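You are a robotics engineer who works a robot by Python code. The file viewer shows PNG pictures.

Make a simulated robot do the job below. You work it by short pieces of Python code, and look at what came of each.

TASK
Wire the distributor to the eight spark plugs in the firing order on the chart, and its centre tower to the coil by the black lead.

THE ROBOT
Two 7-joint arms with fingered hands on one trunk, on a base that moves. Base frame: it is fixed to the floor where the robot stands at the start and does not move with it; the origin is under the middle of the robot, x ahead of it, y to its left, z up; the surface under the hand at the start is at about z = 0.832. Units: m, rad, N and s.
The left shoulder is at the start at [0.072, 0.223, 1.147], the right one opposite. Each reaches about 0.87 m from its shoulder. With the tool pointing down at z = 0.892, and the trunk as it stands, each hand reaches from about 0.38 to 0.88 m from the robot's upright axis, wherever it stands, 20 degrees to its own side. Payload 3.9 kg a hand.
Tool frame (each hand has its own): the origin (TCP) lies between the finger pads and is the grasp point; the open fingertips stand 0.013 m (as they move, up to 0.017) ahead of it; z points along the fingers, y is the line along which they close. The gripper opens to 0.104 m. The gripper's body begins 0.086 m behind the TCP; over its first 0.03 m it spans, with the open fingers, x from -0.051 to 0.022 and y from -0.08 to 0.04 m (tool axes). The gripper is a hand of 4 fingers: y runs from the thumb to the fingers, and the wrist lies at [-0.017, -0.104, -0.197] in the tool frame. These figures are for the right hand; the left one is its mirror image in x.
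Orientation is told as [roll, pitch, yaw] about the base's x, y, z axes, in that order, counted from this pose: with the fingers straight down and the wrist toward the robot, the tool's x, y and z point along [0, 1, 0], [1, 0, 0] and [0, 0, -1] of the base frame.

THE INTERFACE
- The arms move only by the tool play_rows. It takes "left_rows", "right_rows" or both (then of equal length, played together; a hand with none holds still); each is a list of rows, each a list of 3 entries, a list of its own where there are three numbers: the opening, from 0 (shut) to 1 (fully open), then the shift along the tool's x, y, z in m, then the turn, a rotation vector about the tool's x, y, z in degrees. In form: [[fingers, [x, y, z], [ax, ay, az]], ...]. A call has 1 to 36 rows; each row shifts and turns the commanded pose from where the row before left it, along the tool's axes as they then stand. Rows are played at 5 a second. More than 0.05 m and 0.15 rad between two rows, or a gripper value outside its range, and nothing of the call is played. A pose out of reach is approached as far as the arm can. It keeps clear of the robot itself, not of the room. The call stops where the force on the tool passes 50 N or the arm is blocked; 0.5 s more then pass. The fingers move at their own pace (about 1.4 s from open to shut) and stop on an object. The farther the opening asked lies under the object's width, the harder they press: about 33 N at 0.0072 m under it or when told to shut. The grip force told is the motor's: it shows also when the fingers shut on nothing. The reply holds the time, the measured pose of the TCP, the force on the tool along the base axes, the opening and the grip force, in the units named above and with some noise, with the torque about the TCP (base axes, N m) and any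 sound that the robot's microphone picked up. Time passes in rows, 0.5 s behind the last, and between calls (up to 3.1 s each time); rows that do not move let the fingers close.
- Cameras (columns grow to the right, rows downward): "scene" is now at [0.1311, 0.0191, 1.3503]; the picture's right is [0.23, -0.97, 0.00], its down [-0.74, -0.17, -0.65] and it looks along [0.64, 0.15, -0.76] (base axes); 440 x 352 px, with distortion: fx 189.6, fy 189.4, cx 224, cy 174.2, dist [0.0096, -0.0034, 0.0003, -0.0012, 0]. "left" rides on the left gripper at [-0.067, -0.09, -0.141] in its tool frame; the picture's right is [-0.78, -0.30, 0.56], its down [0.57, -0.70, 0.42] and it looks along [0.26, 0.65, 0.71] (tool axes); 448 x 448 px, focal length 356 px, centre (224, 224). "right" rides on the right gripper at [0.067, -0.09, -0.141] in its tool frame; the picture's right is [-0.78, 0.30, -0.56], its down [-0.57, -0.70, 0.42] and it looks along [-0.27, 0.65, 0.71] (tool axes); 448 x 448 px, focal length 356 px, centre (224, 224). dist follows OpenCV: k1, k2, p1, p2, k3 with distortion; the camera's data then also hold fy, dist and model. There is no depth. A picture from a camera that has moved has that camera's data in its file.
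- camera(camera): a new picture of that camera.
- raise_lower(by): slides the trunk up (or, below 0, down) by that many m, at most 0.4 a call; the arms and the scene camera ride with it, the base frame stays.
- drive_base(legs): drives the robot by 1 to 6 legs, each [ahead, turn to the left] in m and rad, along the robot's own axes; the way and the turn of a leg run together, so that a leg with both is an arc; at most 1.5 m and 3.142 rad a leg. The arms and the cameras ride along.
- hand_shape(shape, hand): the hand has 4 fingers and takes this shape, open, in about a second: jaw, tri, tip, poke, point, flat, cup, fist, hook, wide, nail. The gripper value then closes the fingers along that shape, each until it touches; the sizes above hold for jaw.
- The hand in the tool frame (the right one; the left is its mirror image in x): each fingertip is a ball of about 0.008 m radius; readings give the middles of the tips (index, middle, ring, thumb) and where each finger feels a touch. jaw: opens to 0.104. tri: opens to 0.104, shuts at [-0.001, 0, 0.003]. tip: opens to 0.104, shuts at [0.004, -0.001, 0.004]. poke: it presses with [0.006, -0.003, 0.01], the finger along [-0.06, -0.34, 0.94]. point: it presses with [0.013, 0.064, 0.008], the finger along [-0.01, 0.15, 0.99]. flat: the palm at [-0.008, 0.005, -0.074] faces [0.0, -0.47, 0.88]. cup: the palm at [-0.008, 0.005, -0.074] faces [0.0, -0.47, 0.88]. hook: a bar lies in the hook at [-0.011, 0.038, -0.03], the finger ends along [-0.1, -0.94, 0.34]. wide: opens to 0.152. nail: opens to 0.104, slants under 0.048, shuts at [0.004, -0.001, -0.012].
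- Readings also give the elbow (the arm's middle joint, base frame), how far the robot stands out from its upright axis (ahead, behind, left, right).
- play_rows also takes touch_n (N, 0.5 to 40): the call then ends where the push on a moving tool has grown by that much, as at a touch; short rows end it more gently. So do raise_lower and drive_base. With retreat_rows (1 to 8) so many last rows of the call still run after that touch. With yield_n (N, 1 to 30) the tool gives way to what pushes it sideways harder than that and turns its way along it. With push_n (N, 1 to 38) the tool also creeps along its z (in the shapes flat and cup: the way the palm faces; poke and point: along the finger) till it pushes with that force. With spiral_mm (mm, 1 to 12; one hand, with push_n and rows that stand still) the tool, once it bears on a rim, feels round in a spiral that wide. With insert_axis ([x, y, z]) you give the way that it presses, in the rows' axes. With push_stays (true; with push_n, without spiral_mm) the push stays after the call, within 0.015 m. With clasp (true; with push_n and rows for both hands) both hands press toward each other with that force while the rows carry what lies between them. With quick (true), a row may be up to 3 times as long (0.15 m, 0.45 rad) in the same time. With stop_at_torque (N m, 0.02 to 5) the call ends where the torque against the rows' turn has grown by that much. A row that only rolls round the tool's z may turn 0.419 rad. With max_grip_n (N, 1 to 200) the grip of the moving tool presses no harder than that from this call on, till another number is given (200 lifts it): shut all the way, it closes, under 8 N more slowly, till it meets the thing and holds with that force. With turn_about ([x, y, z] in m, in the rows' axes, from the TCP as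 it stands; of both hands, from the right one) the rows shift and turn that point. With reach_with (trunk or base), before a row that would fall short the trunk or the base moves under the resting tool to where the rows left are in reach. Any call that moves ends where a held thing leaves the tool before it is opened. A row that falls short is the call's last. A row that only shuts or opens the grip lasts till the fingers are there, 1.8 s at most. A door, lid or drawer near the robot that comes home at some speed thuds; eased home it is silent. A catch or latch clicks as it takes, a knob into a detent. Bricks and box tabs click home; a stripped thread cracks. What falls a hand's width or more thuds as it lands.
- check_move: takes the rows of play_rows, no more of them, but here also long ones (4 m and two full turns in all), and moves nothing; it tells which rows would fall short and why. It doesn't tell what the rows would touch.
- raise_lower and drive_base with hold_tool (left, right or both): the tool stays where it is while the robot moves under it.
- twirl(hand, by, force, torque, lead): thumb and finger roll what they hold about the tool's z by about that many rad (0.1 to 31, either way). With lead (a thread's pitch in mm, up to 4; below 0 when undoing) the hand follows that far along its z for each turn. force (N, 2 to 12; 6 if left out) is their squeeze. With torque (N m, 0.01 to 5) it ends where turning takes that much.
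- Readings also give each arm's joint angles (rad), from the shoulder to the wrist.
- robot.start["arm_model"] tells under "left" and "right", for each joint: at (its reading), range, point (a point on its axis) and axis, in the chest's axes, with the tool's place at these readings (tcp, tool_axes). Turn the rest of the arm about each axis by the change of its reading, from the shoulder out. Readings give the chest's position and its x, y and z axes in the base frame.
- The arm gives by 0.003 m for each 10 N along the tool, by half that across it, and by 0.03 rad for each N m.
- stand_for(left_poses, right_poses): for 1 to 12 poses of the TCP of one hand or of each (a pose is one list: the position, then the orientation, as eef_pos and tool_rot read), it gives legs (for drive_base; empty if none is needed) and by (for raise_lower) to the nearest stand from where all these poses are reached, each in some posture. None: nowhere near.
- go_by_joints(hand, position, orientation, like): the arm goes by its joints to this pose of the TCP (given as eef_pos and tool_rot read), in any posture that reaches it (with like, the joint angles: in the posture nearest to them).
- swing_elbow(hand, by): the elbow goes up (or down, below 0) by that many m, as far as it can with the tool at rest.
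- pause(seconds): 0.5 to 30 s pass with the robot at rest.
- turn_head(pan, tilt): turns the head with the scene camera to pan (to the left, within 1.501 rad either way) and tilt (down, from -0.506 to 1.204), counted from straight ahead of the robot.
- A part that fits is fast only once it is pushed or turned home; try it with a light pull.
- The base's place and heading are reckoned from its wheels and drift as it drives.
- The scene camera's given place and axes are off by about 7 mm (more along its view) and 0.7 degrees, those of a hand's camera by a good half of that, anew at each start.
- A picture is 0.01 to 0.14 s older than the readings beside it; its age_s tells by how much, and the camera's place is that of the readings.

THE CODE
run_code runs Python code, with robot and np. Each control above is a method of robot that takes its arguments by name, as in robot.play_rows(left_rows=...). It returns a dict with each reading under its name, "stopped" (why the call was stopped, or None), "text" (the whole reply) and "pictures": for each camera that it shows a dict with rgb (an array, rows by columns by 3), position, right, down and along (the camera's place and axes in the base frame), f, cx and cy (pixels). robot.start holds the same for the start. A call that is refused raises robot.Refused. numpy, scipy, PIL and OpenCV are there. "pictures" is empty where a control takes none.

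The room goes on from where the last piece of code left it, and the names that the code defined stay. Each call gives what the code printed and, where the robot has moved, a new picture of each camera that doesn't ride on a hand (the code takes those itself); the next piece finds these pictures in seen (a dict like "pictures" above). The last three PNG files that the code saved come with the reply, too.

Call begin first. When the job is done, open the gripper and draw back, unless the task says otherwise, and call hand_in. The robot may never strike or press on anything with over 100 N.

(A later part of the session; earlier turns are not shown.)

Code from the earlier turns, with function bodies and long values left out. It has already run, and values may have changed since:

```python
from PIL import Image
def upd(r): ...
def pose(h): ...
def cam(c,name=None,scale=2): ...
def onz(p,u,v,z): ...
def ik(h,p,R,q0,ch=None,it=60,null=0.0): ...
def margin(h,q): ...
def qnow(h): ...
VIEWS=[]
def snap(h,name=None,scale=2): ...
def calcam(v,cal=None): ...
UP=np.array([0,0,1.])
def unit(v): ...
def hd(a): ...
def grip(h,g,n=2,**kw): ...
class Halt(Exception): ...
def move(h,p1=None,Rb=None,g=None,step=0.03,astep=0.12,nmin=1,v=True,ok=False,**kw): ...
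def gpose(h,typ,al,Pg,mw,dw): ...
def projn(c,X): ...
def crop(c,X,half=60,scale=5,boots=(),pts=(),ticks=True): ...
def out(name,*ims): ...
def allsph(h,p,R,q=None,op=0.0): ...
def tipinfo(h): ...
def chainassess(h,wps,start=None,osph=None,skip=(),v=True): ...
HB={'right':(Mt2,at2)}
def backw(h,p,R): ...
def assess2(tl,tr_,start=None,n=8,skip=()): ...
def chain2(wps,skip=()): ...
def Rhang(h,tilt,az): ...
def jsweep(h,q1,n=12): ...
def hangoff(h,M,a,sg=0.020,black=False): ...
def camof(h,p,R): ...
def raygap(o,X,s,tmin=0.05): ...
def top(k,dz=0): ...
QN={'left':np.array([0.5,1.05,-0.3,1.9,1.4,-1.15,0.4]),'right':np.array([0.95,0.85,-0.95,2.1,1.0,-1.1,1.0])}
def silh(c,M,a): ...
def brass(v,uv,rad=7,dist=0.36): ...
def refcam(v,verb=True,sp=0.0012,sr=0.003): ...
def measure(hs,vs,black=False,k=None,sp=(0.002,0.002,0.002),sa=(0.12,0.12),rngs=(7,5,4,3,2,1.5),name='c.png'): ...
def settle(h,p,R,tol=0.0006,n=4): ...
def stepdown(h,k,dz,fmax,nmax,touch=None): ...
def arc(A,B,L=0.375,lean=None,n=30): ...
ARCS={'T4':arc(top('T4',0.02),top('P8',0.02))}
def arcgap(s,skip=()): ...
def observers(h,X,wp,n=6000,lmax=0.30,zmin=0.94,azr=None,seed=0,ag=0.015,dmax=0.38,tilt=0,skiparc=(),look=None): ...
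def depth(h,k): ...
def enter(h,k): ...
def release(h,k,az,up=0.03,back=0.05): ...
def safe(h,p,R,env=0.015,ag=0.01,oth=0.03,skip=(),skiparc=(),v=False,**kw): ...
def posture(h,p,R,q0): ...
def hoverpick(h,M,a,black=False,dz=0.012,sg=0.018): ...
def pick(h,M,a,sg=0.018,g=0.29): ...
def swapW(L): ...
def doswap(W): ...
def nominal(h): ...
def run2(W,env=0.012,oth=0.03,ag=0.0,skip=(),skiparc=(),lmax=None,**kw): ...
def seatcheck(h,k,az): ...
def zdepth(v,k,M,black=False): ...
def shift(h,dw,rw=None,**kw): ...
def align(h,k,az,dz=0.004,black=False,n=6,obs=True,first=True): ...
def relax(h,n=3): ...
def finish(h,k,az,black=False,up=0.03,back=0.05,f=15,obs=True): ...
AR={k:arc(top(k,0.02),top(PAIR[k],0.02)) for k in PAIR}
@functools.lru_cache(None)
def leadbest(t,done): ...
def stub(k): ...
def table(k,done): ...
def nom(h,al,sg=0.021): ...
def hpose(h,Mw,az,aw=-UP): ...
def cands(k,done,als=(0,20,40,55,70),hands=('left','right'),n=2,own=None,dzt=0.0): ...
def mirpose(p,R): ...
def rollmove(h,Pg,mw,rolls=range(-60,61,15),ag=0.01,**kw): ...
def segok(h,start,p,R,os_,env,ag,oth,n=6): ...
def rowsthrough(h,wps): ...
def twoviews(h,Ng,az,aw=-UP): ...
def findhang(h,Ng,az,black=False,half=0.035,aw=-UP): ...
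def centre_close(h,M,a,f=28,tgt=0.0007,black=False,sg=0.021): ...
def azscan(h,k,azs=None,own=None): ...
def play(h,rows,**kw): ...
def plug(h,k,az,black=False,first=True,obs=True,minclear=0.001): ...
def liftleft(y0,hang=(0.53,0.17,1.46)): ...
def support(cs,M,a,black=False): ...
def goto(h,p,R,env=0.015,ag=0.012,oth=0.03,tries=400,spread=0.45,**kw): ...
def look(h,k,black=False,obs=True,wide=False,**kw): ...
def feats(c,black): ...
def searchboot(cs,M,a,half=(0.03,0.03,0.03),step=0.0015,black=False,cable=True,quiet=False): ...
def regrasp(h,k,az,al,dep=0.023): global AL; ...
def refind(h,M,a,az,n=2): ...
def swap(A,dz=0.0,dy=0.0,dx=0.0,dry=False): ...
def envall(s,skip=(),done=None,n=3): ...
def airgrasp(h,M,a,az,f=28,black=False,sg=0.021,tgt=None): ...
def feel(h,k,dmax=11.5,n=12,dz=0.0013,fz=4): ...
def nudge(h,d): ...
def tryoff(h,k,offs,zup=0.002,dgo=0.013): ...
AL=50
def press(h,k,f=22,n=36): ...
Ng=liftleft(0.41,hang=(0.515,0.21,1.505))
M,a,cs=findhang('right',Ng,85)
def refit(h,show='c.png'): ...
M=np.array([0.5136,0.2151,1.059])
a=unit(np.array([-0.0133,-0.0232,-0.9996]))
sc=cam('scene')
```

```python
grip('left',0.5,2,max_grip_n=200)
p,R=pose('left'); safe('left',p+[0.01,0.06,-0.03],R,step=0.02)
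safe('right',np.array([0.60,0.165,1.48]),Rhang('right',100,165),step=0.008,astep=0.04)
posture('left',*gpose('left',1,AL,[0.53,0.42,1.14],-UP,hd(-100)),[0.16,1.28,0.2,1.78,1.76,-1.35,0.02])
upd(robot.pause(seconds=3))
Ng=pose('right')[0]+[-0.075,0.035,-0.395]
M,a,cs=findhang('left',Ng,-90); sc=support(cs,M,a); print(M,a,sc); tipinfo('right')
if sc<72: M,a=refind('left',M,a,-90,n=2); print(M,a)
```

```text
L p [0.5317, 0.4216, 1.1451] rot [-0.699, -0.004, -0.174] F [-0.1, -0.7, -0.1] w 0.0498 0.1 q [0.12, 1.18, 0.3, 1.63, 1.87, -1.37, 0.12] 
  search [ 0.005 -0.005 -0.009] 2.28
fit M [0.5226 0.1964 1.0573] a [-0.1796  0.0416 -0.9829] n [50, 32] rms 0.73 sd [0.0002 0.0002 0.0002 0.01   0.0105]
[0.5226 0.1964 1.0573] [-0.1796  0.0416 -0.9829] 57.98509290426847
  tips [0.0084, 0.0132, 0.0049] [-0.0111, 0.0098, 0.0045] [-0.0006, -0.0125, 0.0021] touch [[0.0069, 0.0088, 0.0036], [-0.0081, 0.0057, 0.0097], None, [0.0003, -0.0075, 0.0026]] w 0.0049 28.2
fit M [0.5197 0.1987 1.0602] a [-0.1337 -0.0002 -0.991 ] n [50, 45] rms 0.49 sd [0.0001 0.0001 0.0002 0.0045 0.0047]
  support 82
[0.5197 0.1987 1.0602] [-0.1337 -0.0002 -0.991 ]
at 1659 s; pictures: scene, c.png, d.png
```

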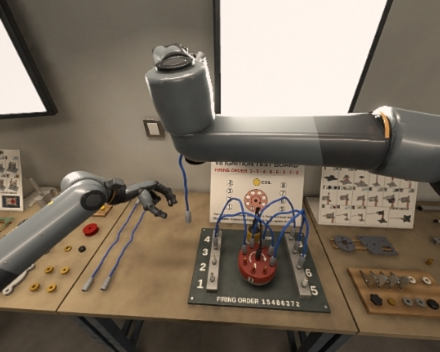

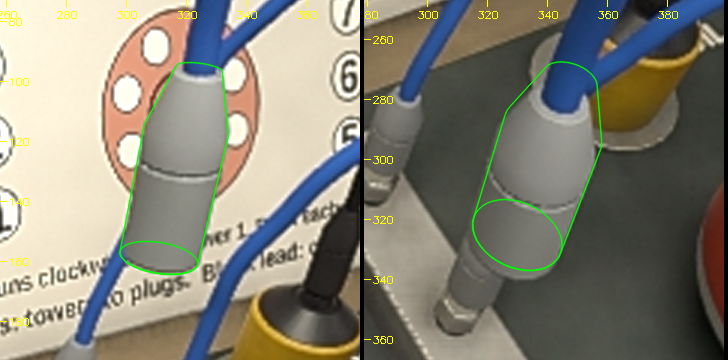

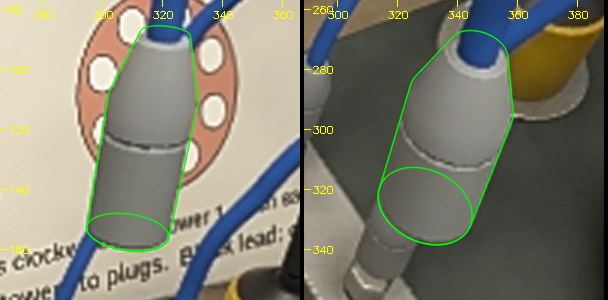

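```python
AL=48; airgrasp('left',M,a,-90,sg=0.0195); AL=50; tipinfo('right')
for az in (10,0,-10,-20,-30,-40,-50):
    p,R=hpose('left',top('T2',-0.023),az); q,e=ik('left',p,R,QN['left'],it=60,null=0.1)
    print(az,envall(allsph('left',p,R,None,0.001),('T2',)),'%.2f%s'%(margin('left',q),'X' if e>0.002 else ''),q.round(1),arcgap(allsph('left',p,R,q,0.001)))
```

```text
err d 0.8 m 0.3 y 2.4
  err d -0.1 m 0.2 y 1.2
  tips [-0.0081, 0.0108, 0.0027] [0.0113, 0.0119, 0.004] [0.0017, -0.014, 0.0018] touch [[-0.0049, 0.0069, 0.0016], [0.0103, 0.0059, 0.0037], None, [0.0025, -0.0099, 0.0005]] w 0.0094 19.6
  inhand M [0.0122 0.0005 0.0195] a [0.5638 0.0318 0.8253] alpha 55.7 s 0.0180 off [ 0.0004  0.0009 -0.0003]
  tips [0.0084, 0.0132, 0.0049] [-0.0111, 0.0098, 0.0045] [-0.0006, -0.0125, 0.0021] touch [[0.0065, 0.0081, 0.0027], [-0.0079, 0.0067, 0.0095], None, [0.0001, -0.0082, 0.0033]] w 0.0046 28.1
10 T1:11(13) cap:13(20) C:14(11) 0.05 [ 0.2 -0.3 -0.7  1.3 -1.  -1.9  2.5] 0.022
0 T1:8(12) cap:13(20) T3:13(0) 0.15 [ 0.1 -0.3 -0.8  1.5 -0.9 -1.8  2.4] 0.024
-10 T1:6(12) T3:10(0) cap:13(20) 0.24 [ 0.1 -0.2 -0.8  1.6 -0.9 -1.7  2.3] 0.022
-20 T1:5(12) T3:8(0) cap:13(20) 0.34 [ 0.1 -0.1 -0.8  1.7 -0.8 -1.6  2.2] 0.019
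-30 T1:5(12) T3:6(0) cap:13(20) 0.45 [ 0.1  0.  -0.8  1.8 -0.7 -1.5  2.1] 0.016
-40 T3:4(0) T1:6(11) cap:13(20) 0.56 [ 0.1  0.2 -0.8  1.9 -0.6 -1.4  2. ] 0.013
-50 T3:2(2) T1:7(10) cap:13(20) 0.54 [ 0.1  0.3 -0.8  2.  -0.4 -1.3  1.8] 0.009
at 1668 s; pictures: scene, c.png
```

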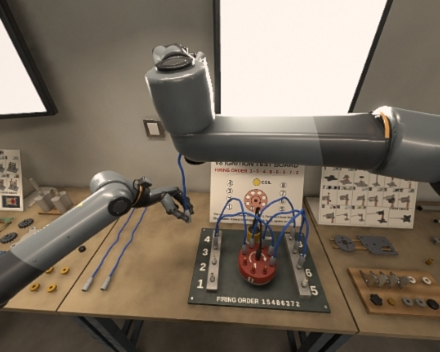

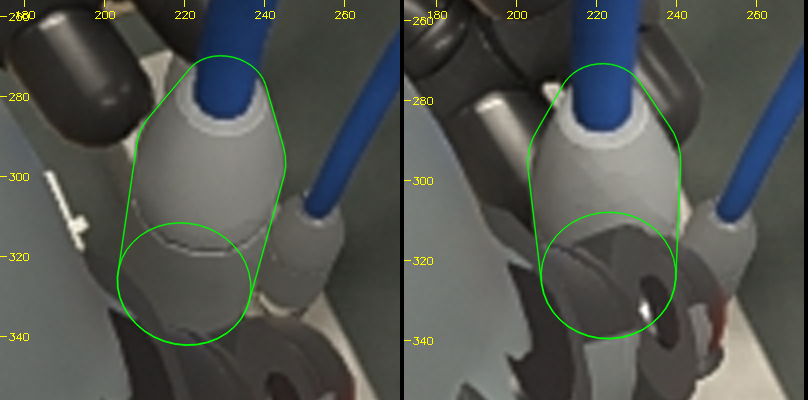

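```python
AZ=75
wp=hpose('right',top('P5',0.016),AZ)
O=observers('left',top('P5',0.006),wp,9000,tilt=25,lmax=0.25,azr=(60,150),dmax=0.36,ag=0.012,look=(-80,-35))
o=O[0] if len(O)<2 else min(O,key=lambda o:abs(o[5]+55))
pl,Rl=pose('left')
W=[((pl+UP*0.01,Rl),(np.array([0.57,0.04,1.34]),Rhang('right',40,120))),
   (hpose('left',[0.505,0.12,1.08],-95),hpose('right',[0.53,-0.11,1.16],90)),
   (hpose('left',[0.47,0.03,1.02],-100),hpose('right',[0.49,-0.20,1.05],AZ)),
   ((o[1],o[2]),wp)]
s=None
for w in W:
    o_,s=assess2(*w,s,skip=('P5',)); print(o_,[arcgap(allsph(h,*s[h])) for h in s])
```

```text
0 az -126 tilt 13 [ 0.455 -0.043  0.987] look -61 down 40 dist 0.35 [280. 243.]
  1 az -108 tilt 22 [ 0.438 -0.045  0.948] look -47 down 30 dist 0.33 [319. 232.]
  2 az -110 tilt 18 [ 0.448 -0.081  0.941] look -45 down 34 dist 0.30 [290. 237.]
{'l': (0.0, 0.31, (0.135, 'P3'), [0.1, 1.1, -0.1, 2.2, 1.3, -1.0, 0.9]), 'r': (0.0, 0.3, (0.254, 'monitor'), [1.9, 0.7, -1.3, 1.8, 1.1, -1.7, 0.7]), 'oth': 0.141, 'len': 0.35} [0.102, 0.217]
{'l': (0.0, 0.15, (0.136, 'P3'), [0.3, 1.1, -0.3, 2.4, 1.0, -1.0, 1.1]), 'r': (0.0, 0.09, (0.185, 'T7'), [1.1, 1.7, -1.1, 2.4, 1.1, -0.6, 1.6]), 'oth': 0.161, 'len': 0.262} [0.061, 0.057]
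{'l': (0.0, 0.13, (0.062, 'T3'), [0.3, 0.9, -0.7, 2.4, 0.7, -1.0, 1.2]), 'r': (0.0, 0.04, (0.117, 'P6'), [0.0, 1.8, -0.5, 2.4, 0.2, -0.4, 2.2]), 'oth': 0.199, 'len': 0.243} [0.032, 0.063]
{'l': (0.0, 0.16, (0.034, 'C'), [0.4, 0.8, -0.8, 2.2, 0.9, -0.7, 0.6]), 'r': (0.0, 0.1, (0.028, 'P6'), [-0.1, 1.2, -0.7, 2.2, 0.1, -0.5, 1.8]), 'oth': 0.125, 'len': 0.222} [0.029, 0.031]
at 1668 s; pictures: none, as the robot has not moved
```

```python
AZ=88
azscan('right','P5',range(60,111,10))
wp=hpose('right',top('P5',0.016),AZ); o=O[1]
W=[((pl+UP*0.01,Rl),(np.array([0.57,0.04,1.34]),Rhang('right',40,120))),
   (hpose('left',[0.505,0.12,1.08],-95),hpose('right',[0.54,-0.12,1.16],100)),
   (hpose('left',[0.47,0.03,1.02],-100),hpose('right',[0.505,-0.215,1.04],100)),
   ((o[1],o[2]),wp)]
s=None
for w in W:
    o_,s=assess2(*w,s,skip=('P5',)); print(o_,[arcgap(allsph(h,*s[h])) for h in s])
```

```text
right P5 60: e26 a32 m0.4 | 70: e24 a29 m0.4 | 80: e21 a26 m0.4 | 90: e19 a22 m0.5 | 100: e15 a18 m0.5 | 110: e10 a14 m0.6
{'l': (0.0, 0.31, (0.135, 'P3'), [0.1, 1.1, -0.1, 2.2, 1.3, -1.0, 0.9]), 'r': (0.0, 0.3, (0.254, 'monitor'), [1.9, 0.7, -1.3, 1.8, 1.1, -1.7, 0.7]), 'oth': 0.141, 'len': 0.35} [0.102, 0.217]
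{'l': (0.0, 0.15, (0.136, 'P3'), [0.3, 1.1, -0.3, 2.4, 1.0, -1.0, 1.1]), 'r': (0.0, 0.21, (0.187, 'T6'), [1.1, 1.6, -1.1, 2.3, 1.5, -0.5, 1.1]), 'oth': 0.165, 'len': 0.263} [0.061, 0.055]
{'l': (0.0, 0.13, (0.062, 'T3'), [0.3, 0.9, -0.7, 2.4, 0.7, -1.0, 1.2]), 'r': (0.0, 0.2, (0.104, 'P6'), [0.8, 1.8, -1.1, 2.3, 1.9, -0.3, 0.5]), 'oth': 0.213, 'len': 0.254} [0.032, 0.058]
{'l': (0.0, 0.15, (0.039, 'T1'), [0.0, 0.7, -0.9, 2.2, 0.0, -0.6, 1.1]), 'r': (0.0, 0.23, (0.025, 'P6'), [0.1, 1.3, -0.8, 2.2, 0.4, -0.3, 1.5]), 'oth': 0.121, 'len': 0.236} [0.056, 0.026]
at 1668 s; pictures: none, as the robot has not moved
```

```python
run2(W,step=0.015,lmax=0.39,env=0.008,ag=0.003,skip=('P5',))
upd(robot.pause(seconds=0.6)); tipinfo('right'); tipinfo('left'); print(qnow('right').round(1))
M,a=look('right','P5',wide=True)
out('e.png',VIEWS[-2]['rgb'],VIEWS[-1]['rgb'])
```

```text
tips [0.0084, 0.0132, 0.0049] [-0.0108, 0.0086, 0.0039] [-0.0006, -0.0125, 0.0021] touch [[0.0056, 0.0088, 0.0029], [-0.0083, 0.0056, 0.0094], None, [-0.0002, -0.0086, 0.0032]] w 0.0046 28.3
  tips [-0.0081, 0.0108, 0.0027] [0.0113, 0.0119, 0.004] [0.0002, -0.0141, 0.002] touch [[-0.004, 0.0063, 0.0007], [0.0098, 0.0065, 0.0044], None, [0.0001, -0.0086, 0.0025]] w 0.0091 19.6
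[-0.1  1.  -0.4  2.2  0.8 -0.7  0.9]
  rel post [-2.6  2.6 18.6] tilt [-6.8  4.7] alpha 57 sup 52
at 1681 s; pictures: scene, c.png, e.png
```

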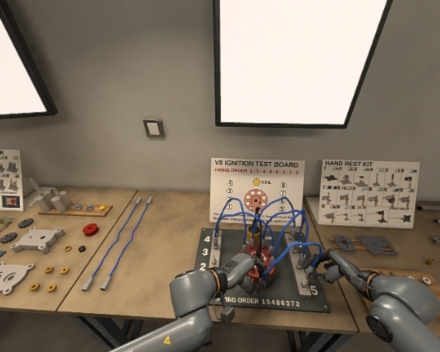

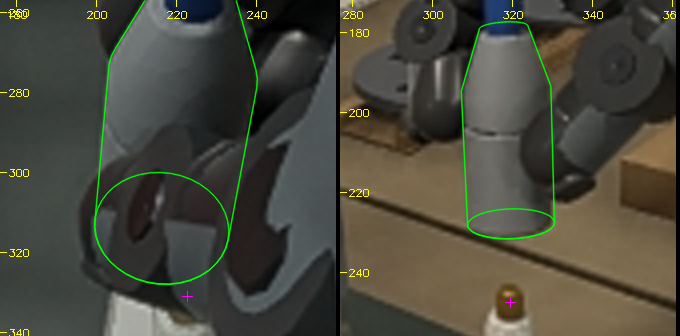

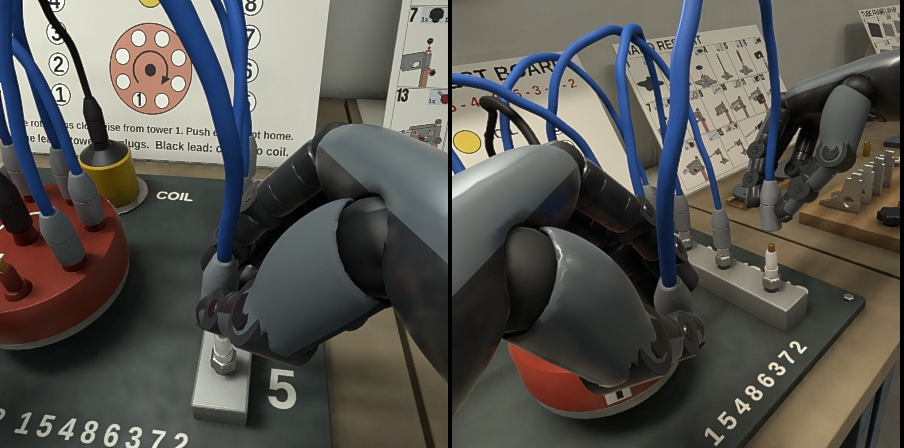

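```python
sn=plug('right','P5',AZ); tipinfo('right')
```

```text
seat clearance (0.022117152516202155, 'P6') arc 0.026 oth 0.137
  rel post [-0.2 -1.4  5.8] tilt [ 0.2 -0.3] alpha 57 sup 52
  rel post [-0.  -0.6  5.7] tilt [ 0.1 -0. ] alpha 58 sup 45
  entered, depth 9.0 xy [-0.5 -1.1] [1.3, 0.2, -1.1]
  ! ['heard: snap', 'touch@31']
  pressed, depth 22.9 [-3.8, 0.8, 2.8] 0.0043
snap True
  seen depth 23.7
  tips [0.0084, 0.0126, 0.0049] [-0.0108, 0.0086, 0.0039] [-0.0012, -0.0137, 0.0023] touch [[0.0063, 0.0092, 0.0025], [-0.0079, 0.006, 0.0091], None, [0.0003, -0.0075, 0.0025]] w 0.0043 29.8
at 1694 s; pictures: scene, c.png, d.png
```

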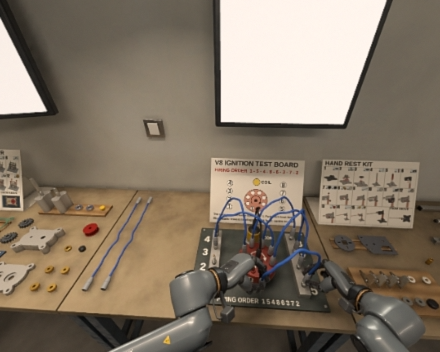

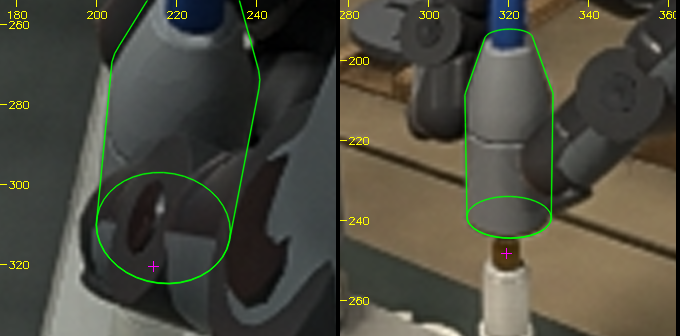

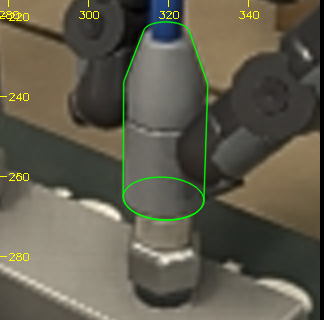

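```python
finish('right','P5',AZ,up=0.025,back=0.05)
ARCS['T2']=AR['T2']
refit('left'); tipinfo('left')
for az in (-10,-20,-30,-40,-50):
    p,R=hpose('left',top('T2',-0.023),az); q,e=ik('left',p,R,QN['left'],it=60,null=0.1)
    print(az,envall(allsph('left',p,R,None,0.001),('T2',)),'%.2f%s'%(margin('left',q),'X' if e>0.002 else ''),q.round(1),arcgap(allsph('left',p,R,q,0.001),('T2',)))
wp=hpose('left',top('T2',0.016),-28)
O=observers('right',top('T2',0.006),wp,12000,tilt=25,azr=(30,170),dmax=0.38,ag=0.012,look=(-20,120))
```

```text
relaxed [2.3 0.2 3.3]
  ! ['touch@13']
  pressed, depth 23.1 [-1.9, 0.9, 2.8] 0.0043
  relaxed [-0.8  0.   2.6]
  tips [0.0092, 0.0212, 0.0036] [-0.0118, 0.0207, 0.0046] [0.0, -0.0223, 0.0038] touch None w 0.0279 0.1
R p [0.4975, -0.2351, 0.9526] rot [0.578, -0.199, -0.03] F [0.0, -0.8, 0.6] w 0.0279 0.1 q [-0.28, 1.03, -0.28, 2.18, 0.7, -0.45, 0.83] 
  seen depth 23.8
  refit left alpha 59 ay -0.08 s 0.0203 off [-0.0002  0.0005  0.0002] sup 21
  tips [-0.0081, 0.0108, 0.0027] [0.0106, 0.0108, 0.0046] [0.0012, -0.0143, 0.0016] touch [[-0.0051, 0.0081, 0.0009], [0.0091, 0.0059, 0.0041], None, [0.002, -0.0094, 0.002]] w 0.0091 20.3
-10 T1:5(12) T3:11(0) cap:17(20) 0.21 [ 0.1 -0.2 -0.8  1.5 -0.9 -1.8  2.2] 0.02
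-20 T1:4(12) T3:8(0) cap:17(20) 0.32 [ 0.1 -0.1 -0.8  1.7 -0.9 -1.7  2.1] 0.017
-30 T1:5(12) T3:6(0) cap:17(20) 0.43 [ 0.1  0.  -0.9  1.8 -0.8 -1.6  2. ] 0.015
-40 T3:5(0) T1:6(11) cap:17(20) 0.53 [ 0.1  0.1 -0.9  1.9 -0.7 -1.5  1.9] 0.011
-50 T3:3(1) T1:8(10) cap:17(20) 0.57 [ 0.1  0.2 -0.9  1.9 -0.6 -1.4  1.8] 0.008
  0 az 64 tilt 24 [ 0.348 -0.064  0.944] look 9 down 18 dist 0.33 [107. 194.]
  1 az 82 tilt 24 [ 0.447 -0.075  0.942] look 27 down 23 dist 0.26 [110. 225.]
  2 az 92 tilt 19 [ 0.443 -0.069  0.949] look 33 down 27 dist 0.27 [146. 219.]
  3 az 113 tilt 21 [ 0.383 -0.131  0.94 ] look 45 down 18 dist 0.35 [195. 172.]
  4 az 135 tilt 10 [ 0.414 -0.169  0.963] look 63 down 25 dist 0.36 [224. 153.]
  5 az 148 tilt 3 [ 0.572 -0.207  0.975] look 98 down 29 dist 0.37 [106. 150.]
at 1711 s; pictures: scene, d.png, c.png
```

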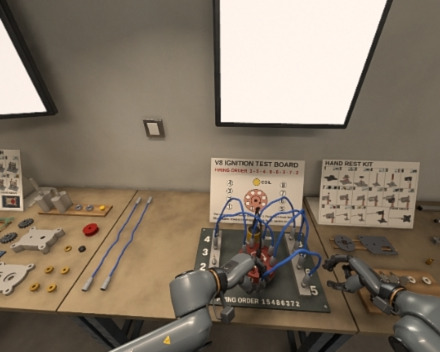

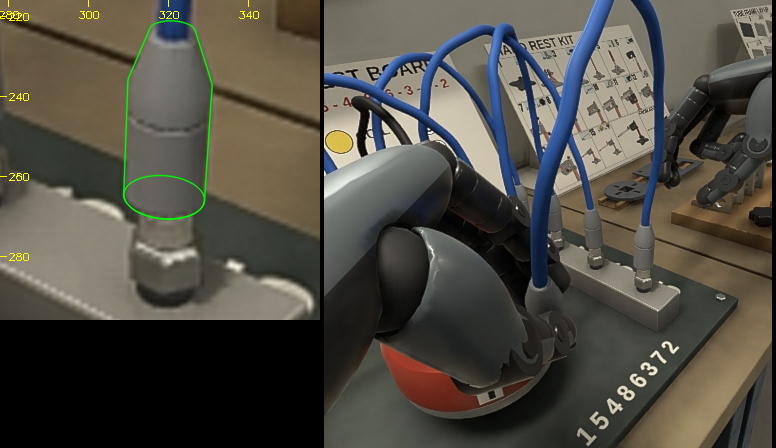

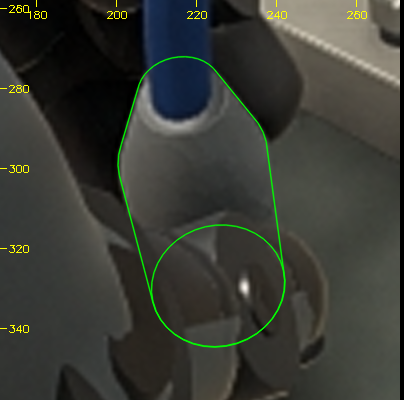

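```python
AZ=-30
wp=hpose('left',top('T2',0.016),AZ)
O=observers('right',top('T2',0.006),wp,40000,tilt=28,azr=(110,170),dmax=0.40,ag=0.012,look=(68,86),seed=3)
o=O[-1]
w0=hpose('left',np.array([0.465,0.02,0.975]),-70)
w1=hpose('left',top('T2',0.03)+hd(160)*0.02,AZ)
print(chainassess('left',[w0,w1,wp],skip=('T2',)))
```

```text
0 az 140 tilt 19 [ 0.434 -0.205  0.945] look 70 down 18 dist 0.39 [210. 157.]
  1 az 129 tilt 20 [ 0.525 -0.232  0.941] look 80 down 17 dist 0.39 [ 73. 162.]
    [0.465 0.021 1.   ] {'err': 0.0, 'mg': 0.23, 'env': (0.034, 'T1'), 'oth': 0.177, 'q': array([-0.07,  0.29, -0.77,  2.27, -0.33, -1.28,  1.33])}
    [0.489 0.022 0.996] {'err': 0.0, 'mg': 0.27, 'env': (0.031, 'T3'), 'oth': 0.161, 'q': array([-0.02, -0.1 , -0.83,  1.9 , -0.91, -1.61,  1.81])}
    [0.508 0.015 0.982] {'err': 0.0, 'mg': 0.3, 'env': (0.01, 'T3'), 'oth': 0.157, 'q': array([ 0.04, -0.09, -0.8 ,  1.82, -0.87, -1.59,  1.86])}
([{'err': 0.0, 'mg': 0.23, 'env': (0.034, 'T1'), 'oth': 0.177, 'q': array([-0.07,  0.29, -0.77,  2.27, -0.33, -1.28,  1.33])}, {'err': 0.0, 'mg': 0.27, 'env': (0.031, 'T3'), 'oth': 0.161, 'q': array([-0.02, -0.1 , -0.83,  1.9 , -0.91, -1.61,  1.81])}, {'err': 0.0, 'mg': 0.3, 'env': (0.01, 'T3'), 'oth': 0.157, 'q': array([ 0.04, -0.09, -0.8 ,  1.82, -0.87, -1.59,  1.86])}], (array([0.508 , 0.0149, 0.9825]), array([[-0.7232,  0.4986,  0.4779],
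       [ 0.4624,  0.8636, -0.2011],
       [-0.5129,  0.0755, -0.8551]]), array([ 0.04, -0.09, -0.8 ,  1.82, -0.87, -1.59,  1.86])))
at 1711 s; pictures: none, as the robot has not moved
```

```python
for w in (w0,w1,wp): safe('left',*w,env=0.006,ag=0.003,skip=('T2',),skiparc=('T2',),step=0.012,astep=0.08)
try:
    goto('right',o[1],o[2],env=0.012,ag=0.008,g=0.3)
except Halt as e: print(e)
print(qnow('right').round(1))
upd(robot.pause(seconds=0.6)); tipinfo('left')
M,a=look('left','T2',wide=True)
out('e.png',VIEWS[-2]['rgb'],VIEWS[-1]['rgb'])
```

```text
[ 0.3  1.  -0.4  1.5  2.2 -1.1 -0.7]
  tips [-0.008, 0.0113, 0.0026] [0.0106, 0.0108, 0.0046] [-0.0007, -0.0145, 0.0017] touch [[-0.0045, 0.0069, 0.0001], [0.0107, 0.006, 0.0046], None, [0.0005, -0.0085, 0.0008]] w 0.0095 20.9
  rel post [-3.1  1.2 19. ] tilt [-0.  -2.6] alpha 60 sup 54
at 1720 s; pictures: scene, c.png, e.png
```

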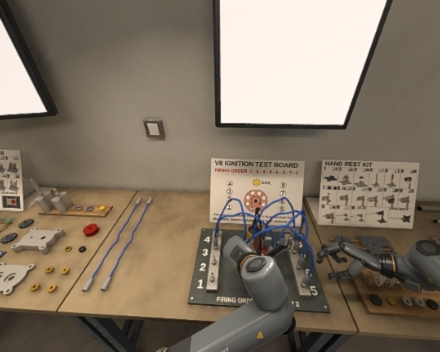

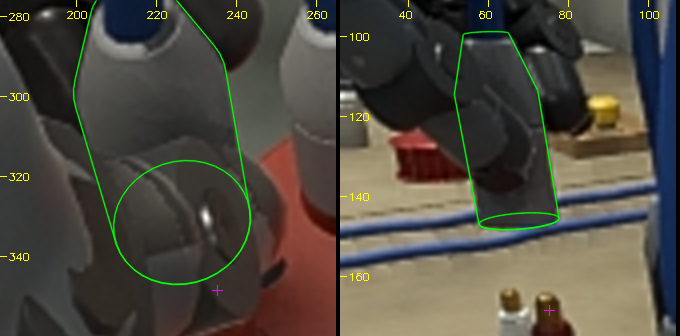

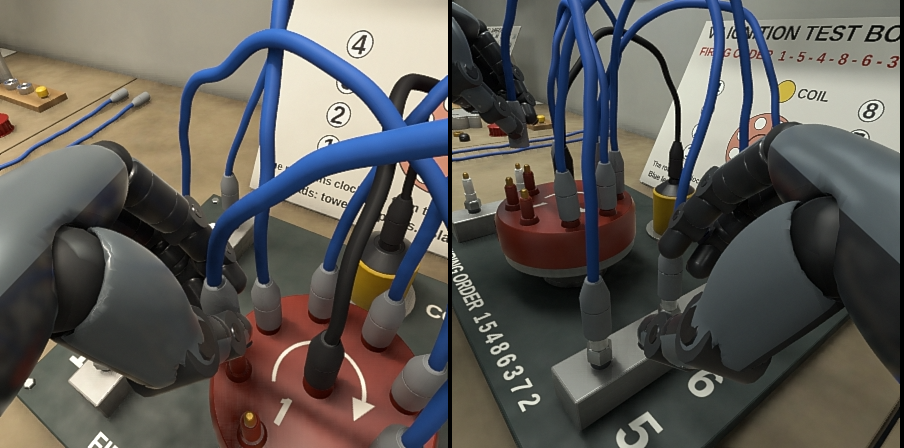

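```python
seatcheck('left','T2',AZ)
ok=align('left','T2',AZ); print(ok)
if ok:
    ok=enter('left','T2'); print(ok)
    p,R=pose('left'); r=move('left',p-UP*0.004,R,step=0.001,touch_n=4,v=False); print('depth',depth('left','T2'),r['left_force'])
tipinfo('left')
out('d.png',crop(refcam(snap('right'),False),top('T2',0.0),40,7))
```

```text
seat clearance (0.0020983378614683364, 'T1') arc 0.014 oth 0.183
  rel post [1.3 1.3 4.7] tilt [0.7 1.2] alpha 60 sup 50
  rel post [ 0.  -0.1  5.1] tilt [0.1 0.1] alpha 60 sup 46
True
  entered, depth 9.6 xy [-0.5 -0.9] [0.2, 1.8, 1.3]
True
depth 13.410252491745545 [0.4, 1.5, 3.7]
  tips [-0.0078, 0.0098, 0.0022] [0.0117, 0.0104, 0.0034] [0.0008, -0.0141, 0.002] touch [[-0.0051, 0.0061, 0.0008], [0.0101, 0.0056, 0.0046], None, [0.0017, -0.0085, 0.0009]] w 0.0094 28.1
at 1727 s; pictures: scene, c.png, d.png
```

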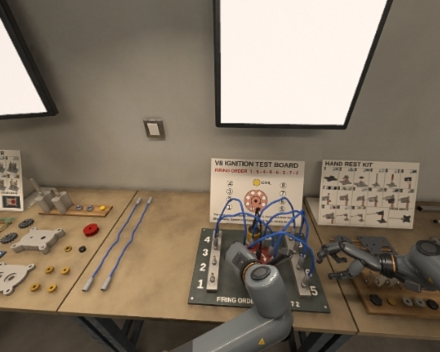

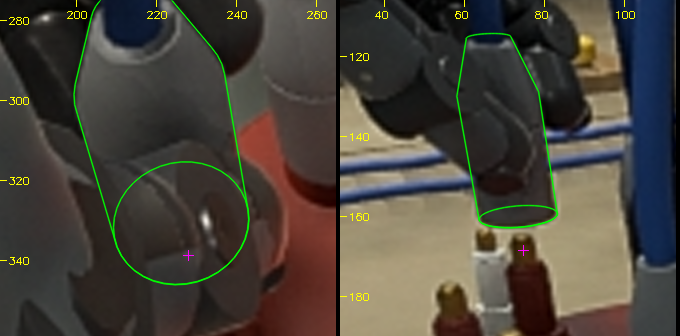

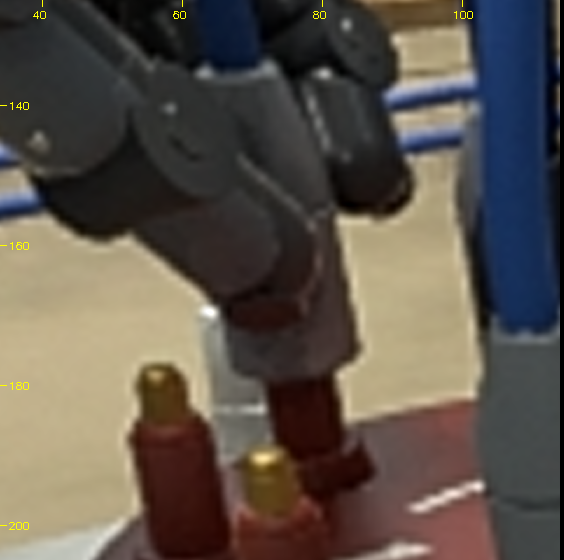

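```python
relax('left',2); sn=press('left','T2',f=22,n=30); print(sn); tipinfo('left')
v=snap('right'); out('d.png',zdepth(v,'T2',top('T2',-0.023)),crop(refcam(v,False),top('T2',-0.005),40,7))
```

```text
relaxed [0.3 0.8 2.9]
  ! ['heard: snap']
  pressed, depth 33.7 [3.4, -0.1, 23.0] 0.0096
True
  tips [-0.0072, 0.0078, 0.0015] [0.0115, 0.0121, 0.0044] [-0.001, -0.0105, 0.0007] touch [[-0.0048, 0.0082, -0.003], [0.0102, 0.0092, 0.0035], None, [0.0001, -0.0054, 0.0018]] w 0.0096 30.1
  seen depth 21.9
at 1735 s; pictures: scene, d.png
```

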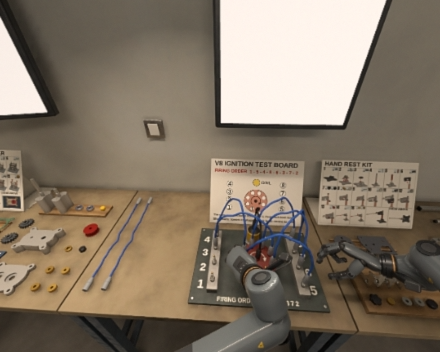

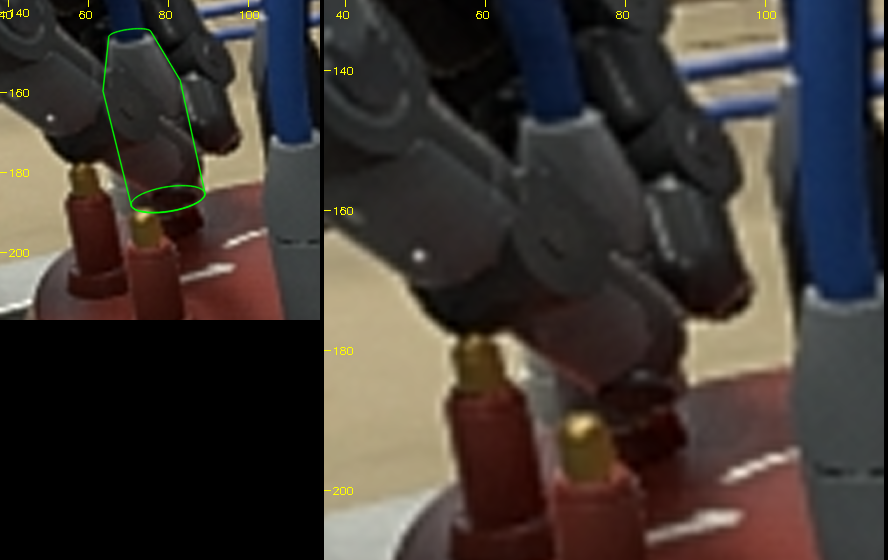

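```python
nudge('left',[0,0,0.006])
release('left','T2',AZ,up=0.024,back=0.045); upd(robot.pause(seconds=0.6))
v=snap('right'); v2=snap('left'); out('d.png',zdepth(v,'T2',top('T2',-0.023)),crop(refcam(v,False),top('T2',-0.005),40,7),v2['rgb'])
```

```text
tips [-0.0089, 0.0227, 0.004] [0.0113, 0.0212, 0.0046] [-0.0013, -0.0216, 0.003] touch [None, None, None, [0.0021, -0.0374, -0.0124]] w 0.0262 0.0
L p [0.4716, 0.0341, 0.9768] rot [-0.519, -0.11, 1.046] F [-0.2, 0.8, -0.8] w 0.027 0.0 q [0.09, 0.14, -0.96, 1.96, -0.76, -1.75, 1.99] 
  seen depth 21.8
at 1744 s; pictures: scene, d.png
```

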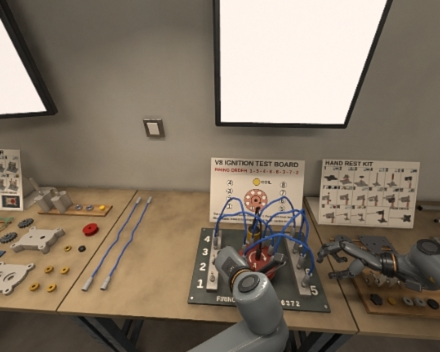

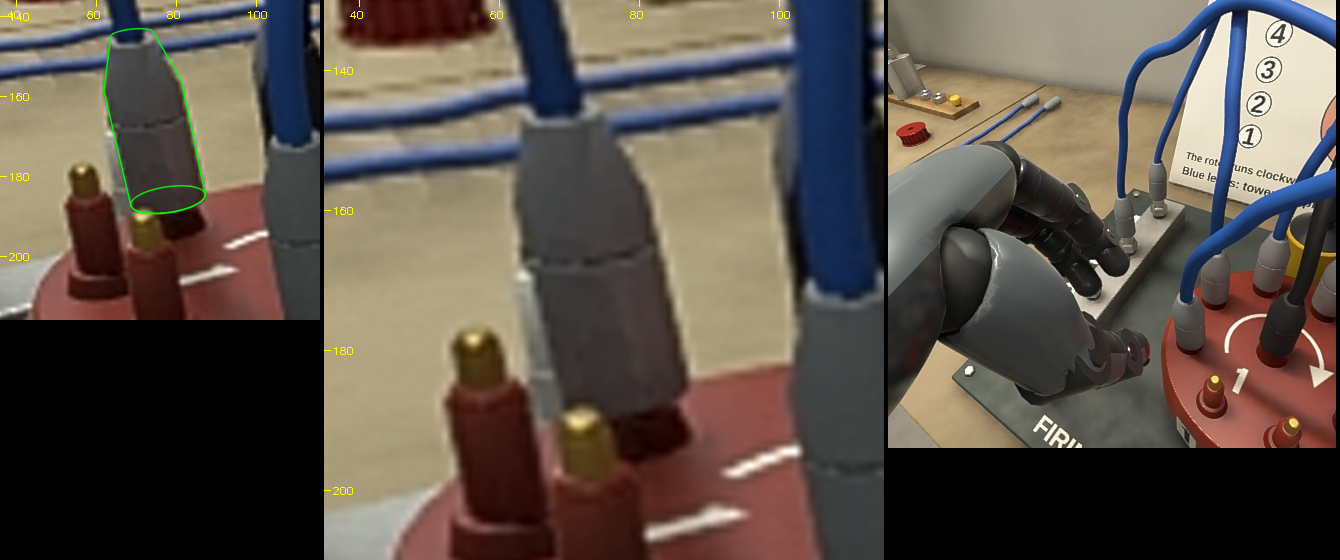

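```python
vL=v2; vR=v
p,R=pose('left'); safe('left',p+[-0.01,0.05,0.04],R,env=0.008,ag=0.004,step=0.015); upd(robot.pause(seconds=0.5)); vL2=snap('left')
goto('left',*gpose('left',1,AL,[0.50,0.20,1.06],-UP,hd(-100))); upd(robot.pause(seconds=0.5)); vL3=snap('left'); vR=snap('right')
sc=cam('scene'); Image.fromarray(sc['rgb'][150:330,130:370]).resize((1200,900),Image.LANCZOS).save('e.png')
def drawarc(v,arcs):
    c=calcam(v); im=Image.fromarray(v['rgb']).resize((672,672),Image.LANCZOS); dr=ImageDraw.Draw(im)
    for A in arcs:
        for X in A[:,:3]:
            if (X-c['position'])@c['along']>0.03:
                u=projn(c,X[None])[0]*1.5; dr.ellipse([u[0]-2,u[1]-2,u[0]+2,u[1]+2],fill=(255,255,0))
    return np.array(im)
out('d.png',drawarc(vL3,[AR['T2']]),drawarc(vR,[AR['T2']]))
```

```text
Traceback (most recent call last):
  File "code211", line 12, in <module>
    out('d.png',drawarc(vL3,[AR['T2']]),drawarc(vR,[AR['T2']]))
                ~~~~~~~^^^^^^^^^^^^^^^^
  File "code211", line 6, in drawarc
    c=calcam(v); im=Image.fromarray(v['rgb']).resize((672,672),Image.LANCZOS); dr=ImageDraw.Draw(im)
                                                                                  ^^^^^^^^^
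NameError: name 'ImageDraw' is not defined
at 1749 s; pictures: scene, e.png
```

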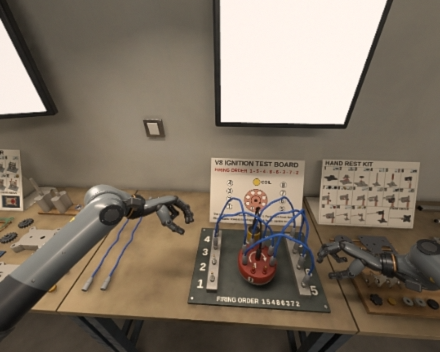

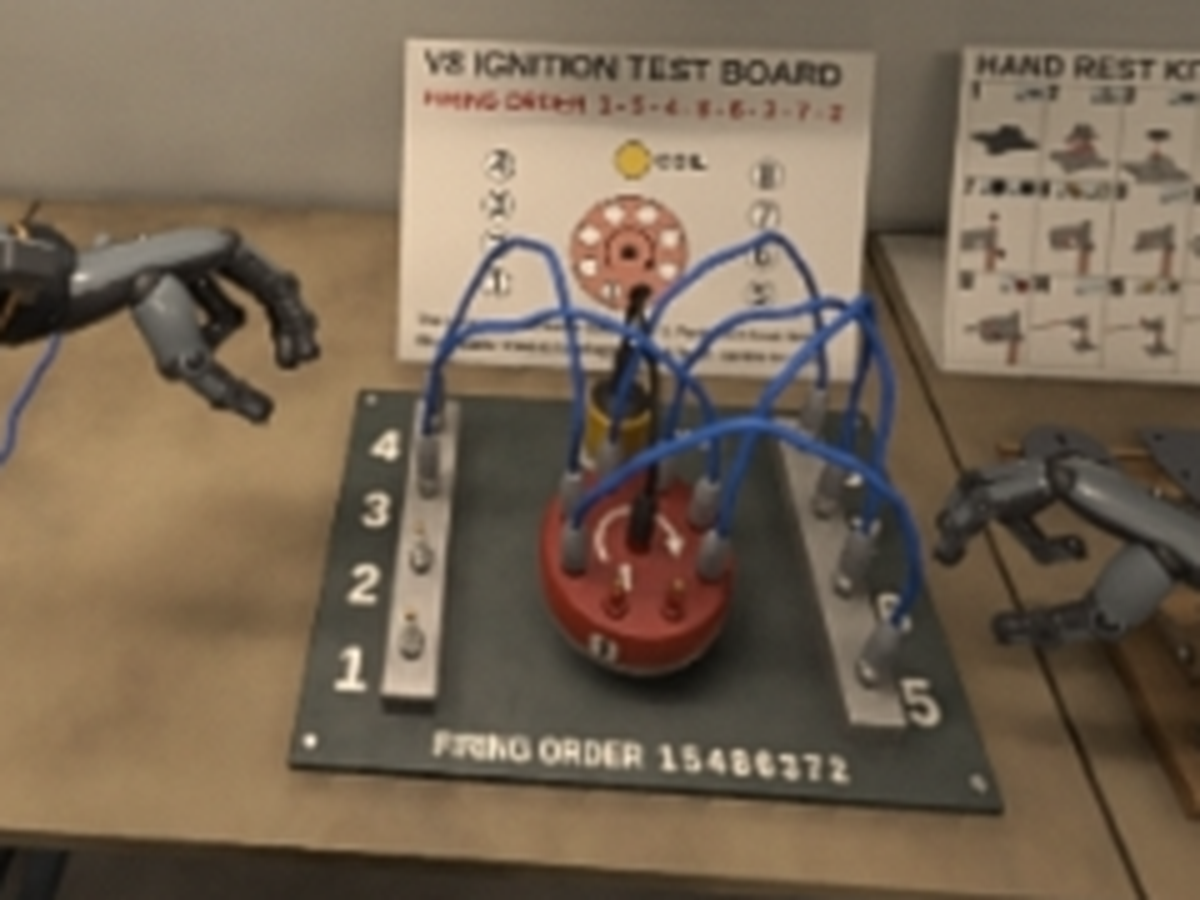

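```python
from PIL import ImageDraw
def drawarc(v,arcs,sc_=1.5):
    c=calcam(v) if 'hand' in v else v; H,W_=v['rgb'].shape[:2]; im=Image.fromarray(v['rgb']).resize((int(W_*sc_),int(H*sc_)),Image.LANCZOS); dr=ImageDraw.Draw(im)
    for A in arcs:
        for X in A[:,:3]:
            if (X-c['position'])@c['along']>0.03:
                u=projn(c,X[None])[0]*sc_; dr.ellipse([u[0]-2,u[1]-2,u[0]+2,u[1]+2],fill=(255,255,0))
    return np.array(im)
out('d.png',drawarc(vL3,[AR['T2']]),drawarc(vR,[AR['T2']]))
out('c.png',drawarc(vL2,[AR['T2']]),drawarc(vL,[AR['T2']]))
print(AR['T2'][::3].round(3))
```

```text
[[ 0.509  0.014  0.961  0.004]
 [ 0.509  0.008  1.012  0.004]
 [ 0.508 -0.008  1.049  0.004]
 [ 0.507 -0.031  1.073  0.004]
 [ 0.506 -0.059  1.085  0.004]
 [ 0.504 -0.09   1.084  0.004]
 [ 0.503 -0.12   1.072  0.004]
 [ 0.501 -0.147  1.048  0.004]
 [ 0.5   -0.168  1.013  0.004]
 [ 0.5   -0.181  0.967  0.004]]
at 1749 s; pictures: d.png, c.png
```

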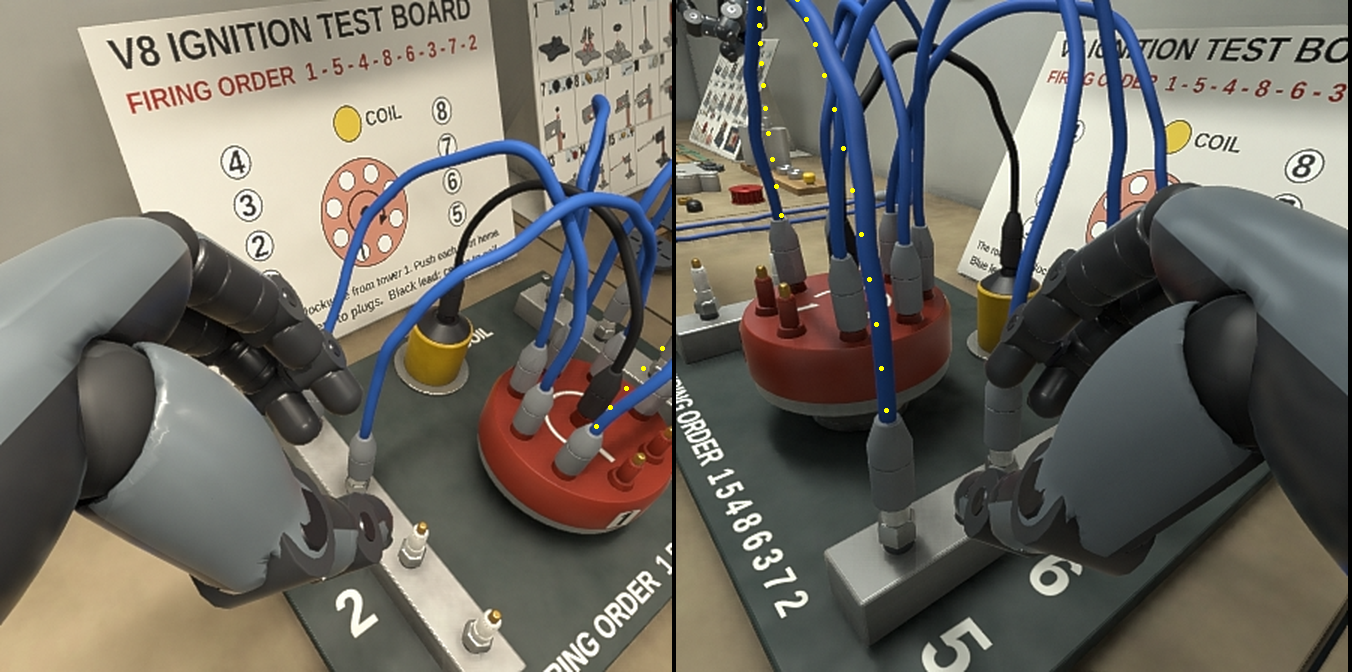

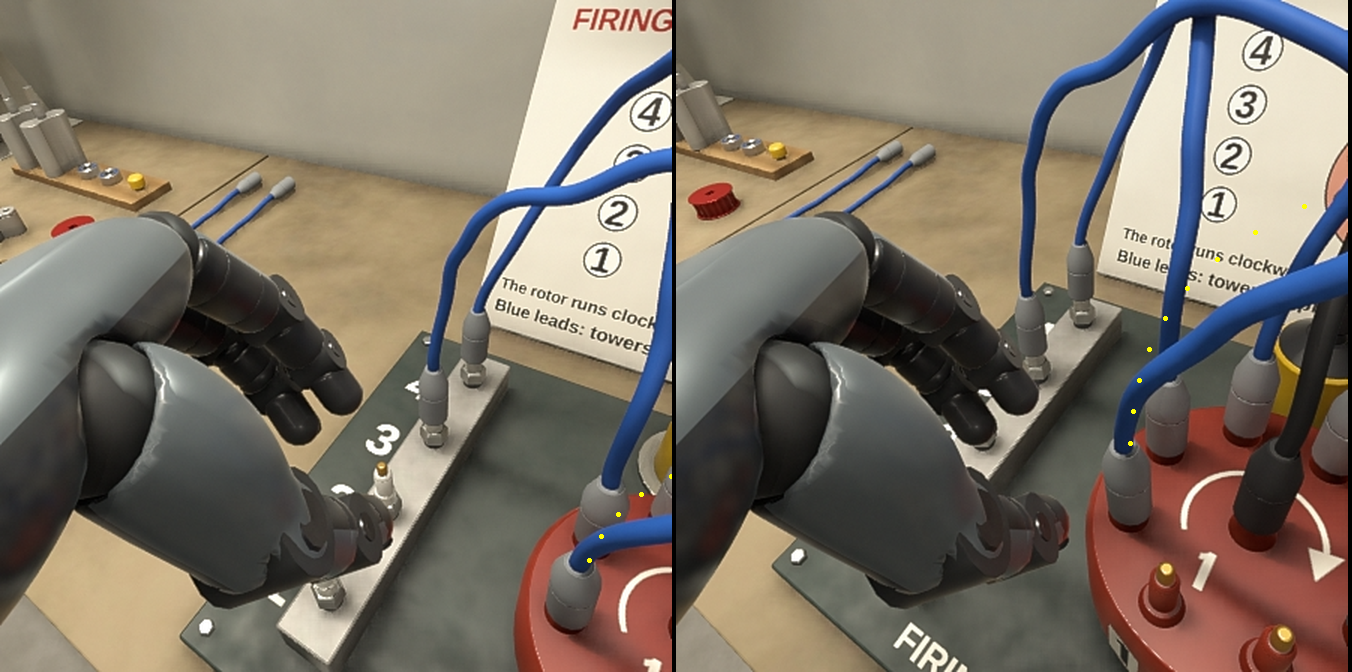

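```python
def onx(c,u,v,x):
    A=onz(c,u,v,0.0); d=A-c['position']; return c['position']+d*(x-c['position'][0])/d[0]
cL=calcam(vL)
for uv in ((303,270),(316,250),(350,226),(383,207),(443,181)): print('L',onx(cL,*uv,0.502).round(3))
for uv in ((247,251),(260,242.4),(270,237),(280,235),(290,238),(300,242.4),(311,252),(313,267)): print('S',onx(sc,*uv,0.502).round(3))
```

```text
L [0.502 0.01  0.992]
L [0.502 0.004 1.01 ]
L [ 0.502 -0.009  1.03 ]
L [ 0.502 -0.019  1.044]
L [ 0.502 -0.033  1.059]
S [0.502 0.019 0.984]
S [ 0.502 -0.015  1.036]
S [ 0.502 -0.04   1.068]
S [ 0.502 -0.065  1.083]
S [ 0.502 -0.092  1.077]
S [ 0.502 -0.121  1.066]
S [ 0.502 -0.157  1.033]
S [ 0.502 -0.18   0.964]
at 1749 s; pictures: none, as the robot has not moved
```

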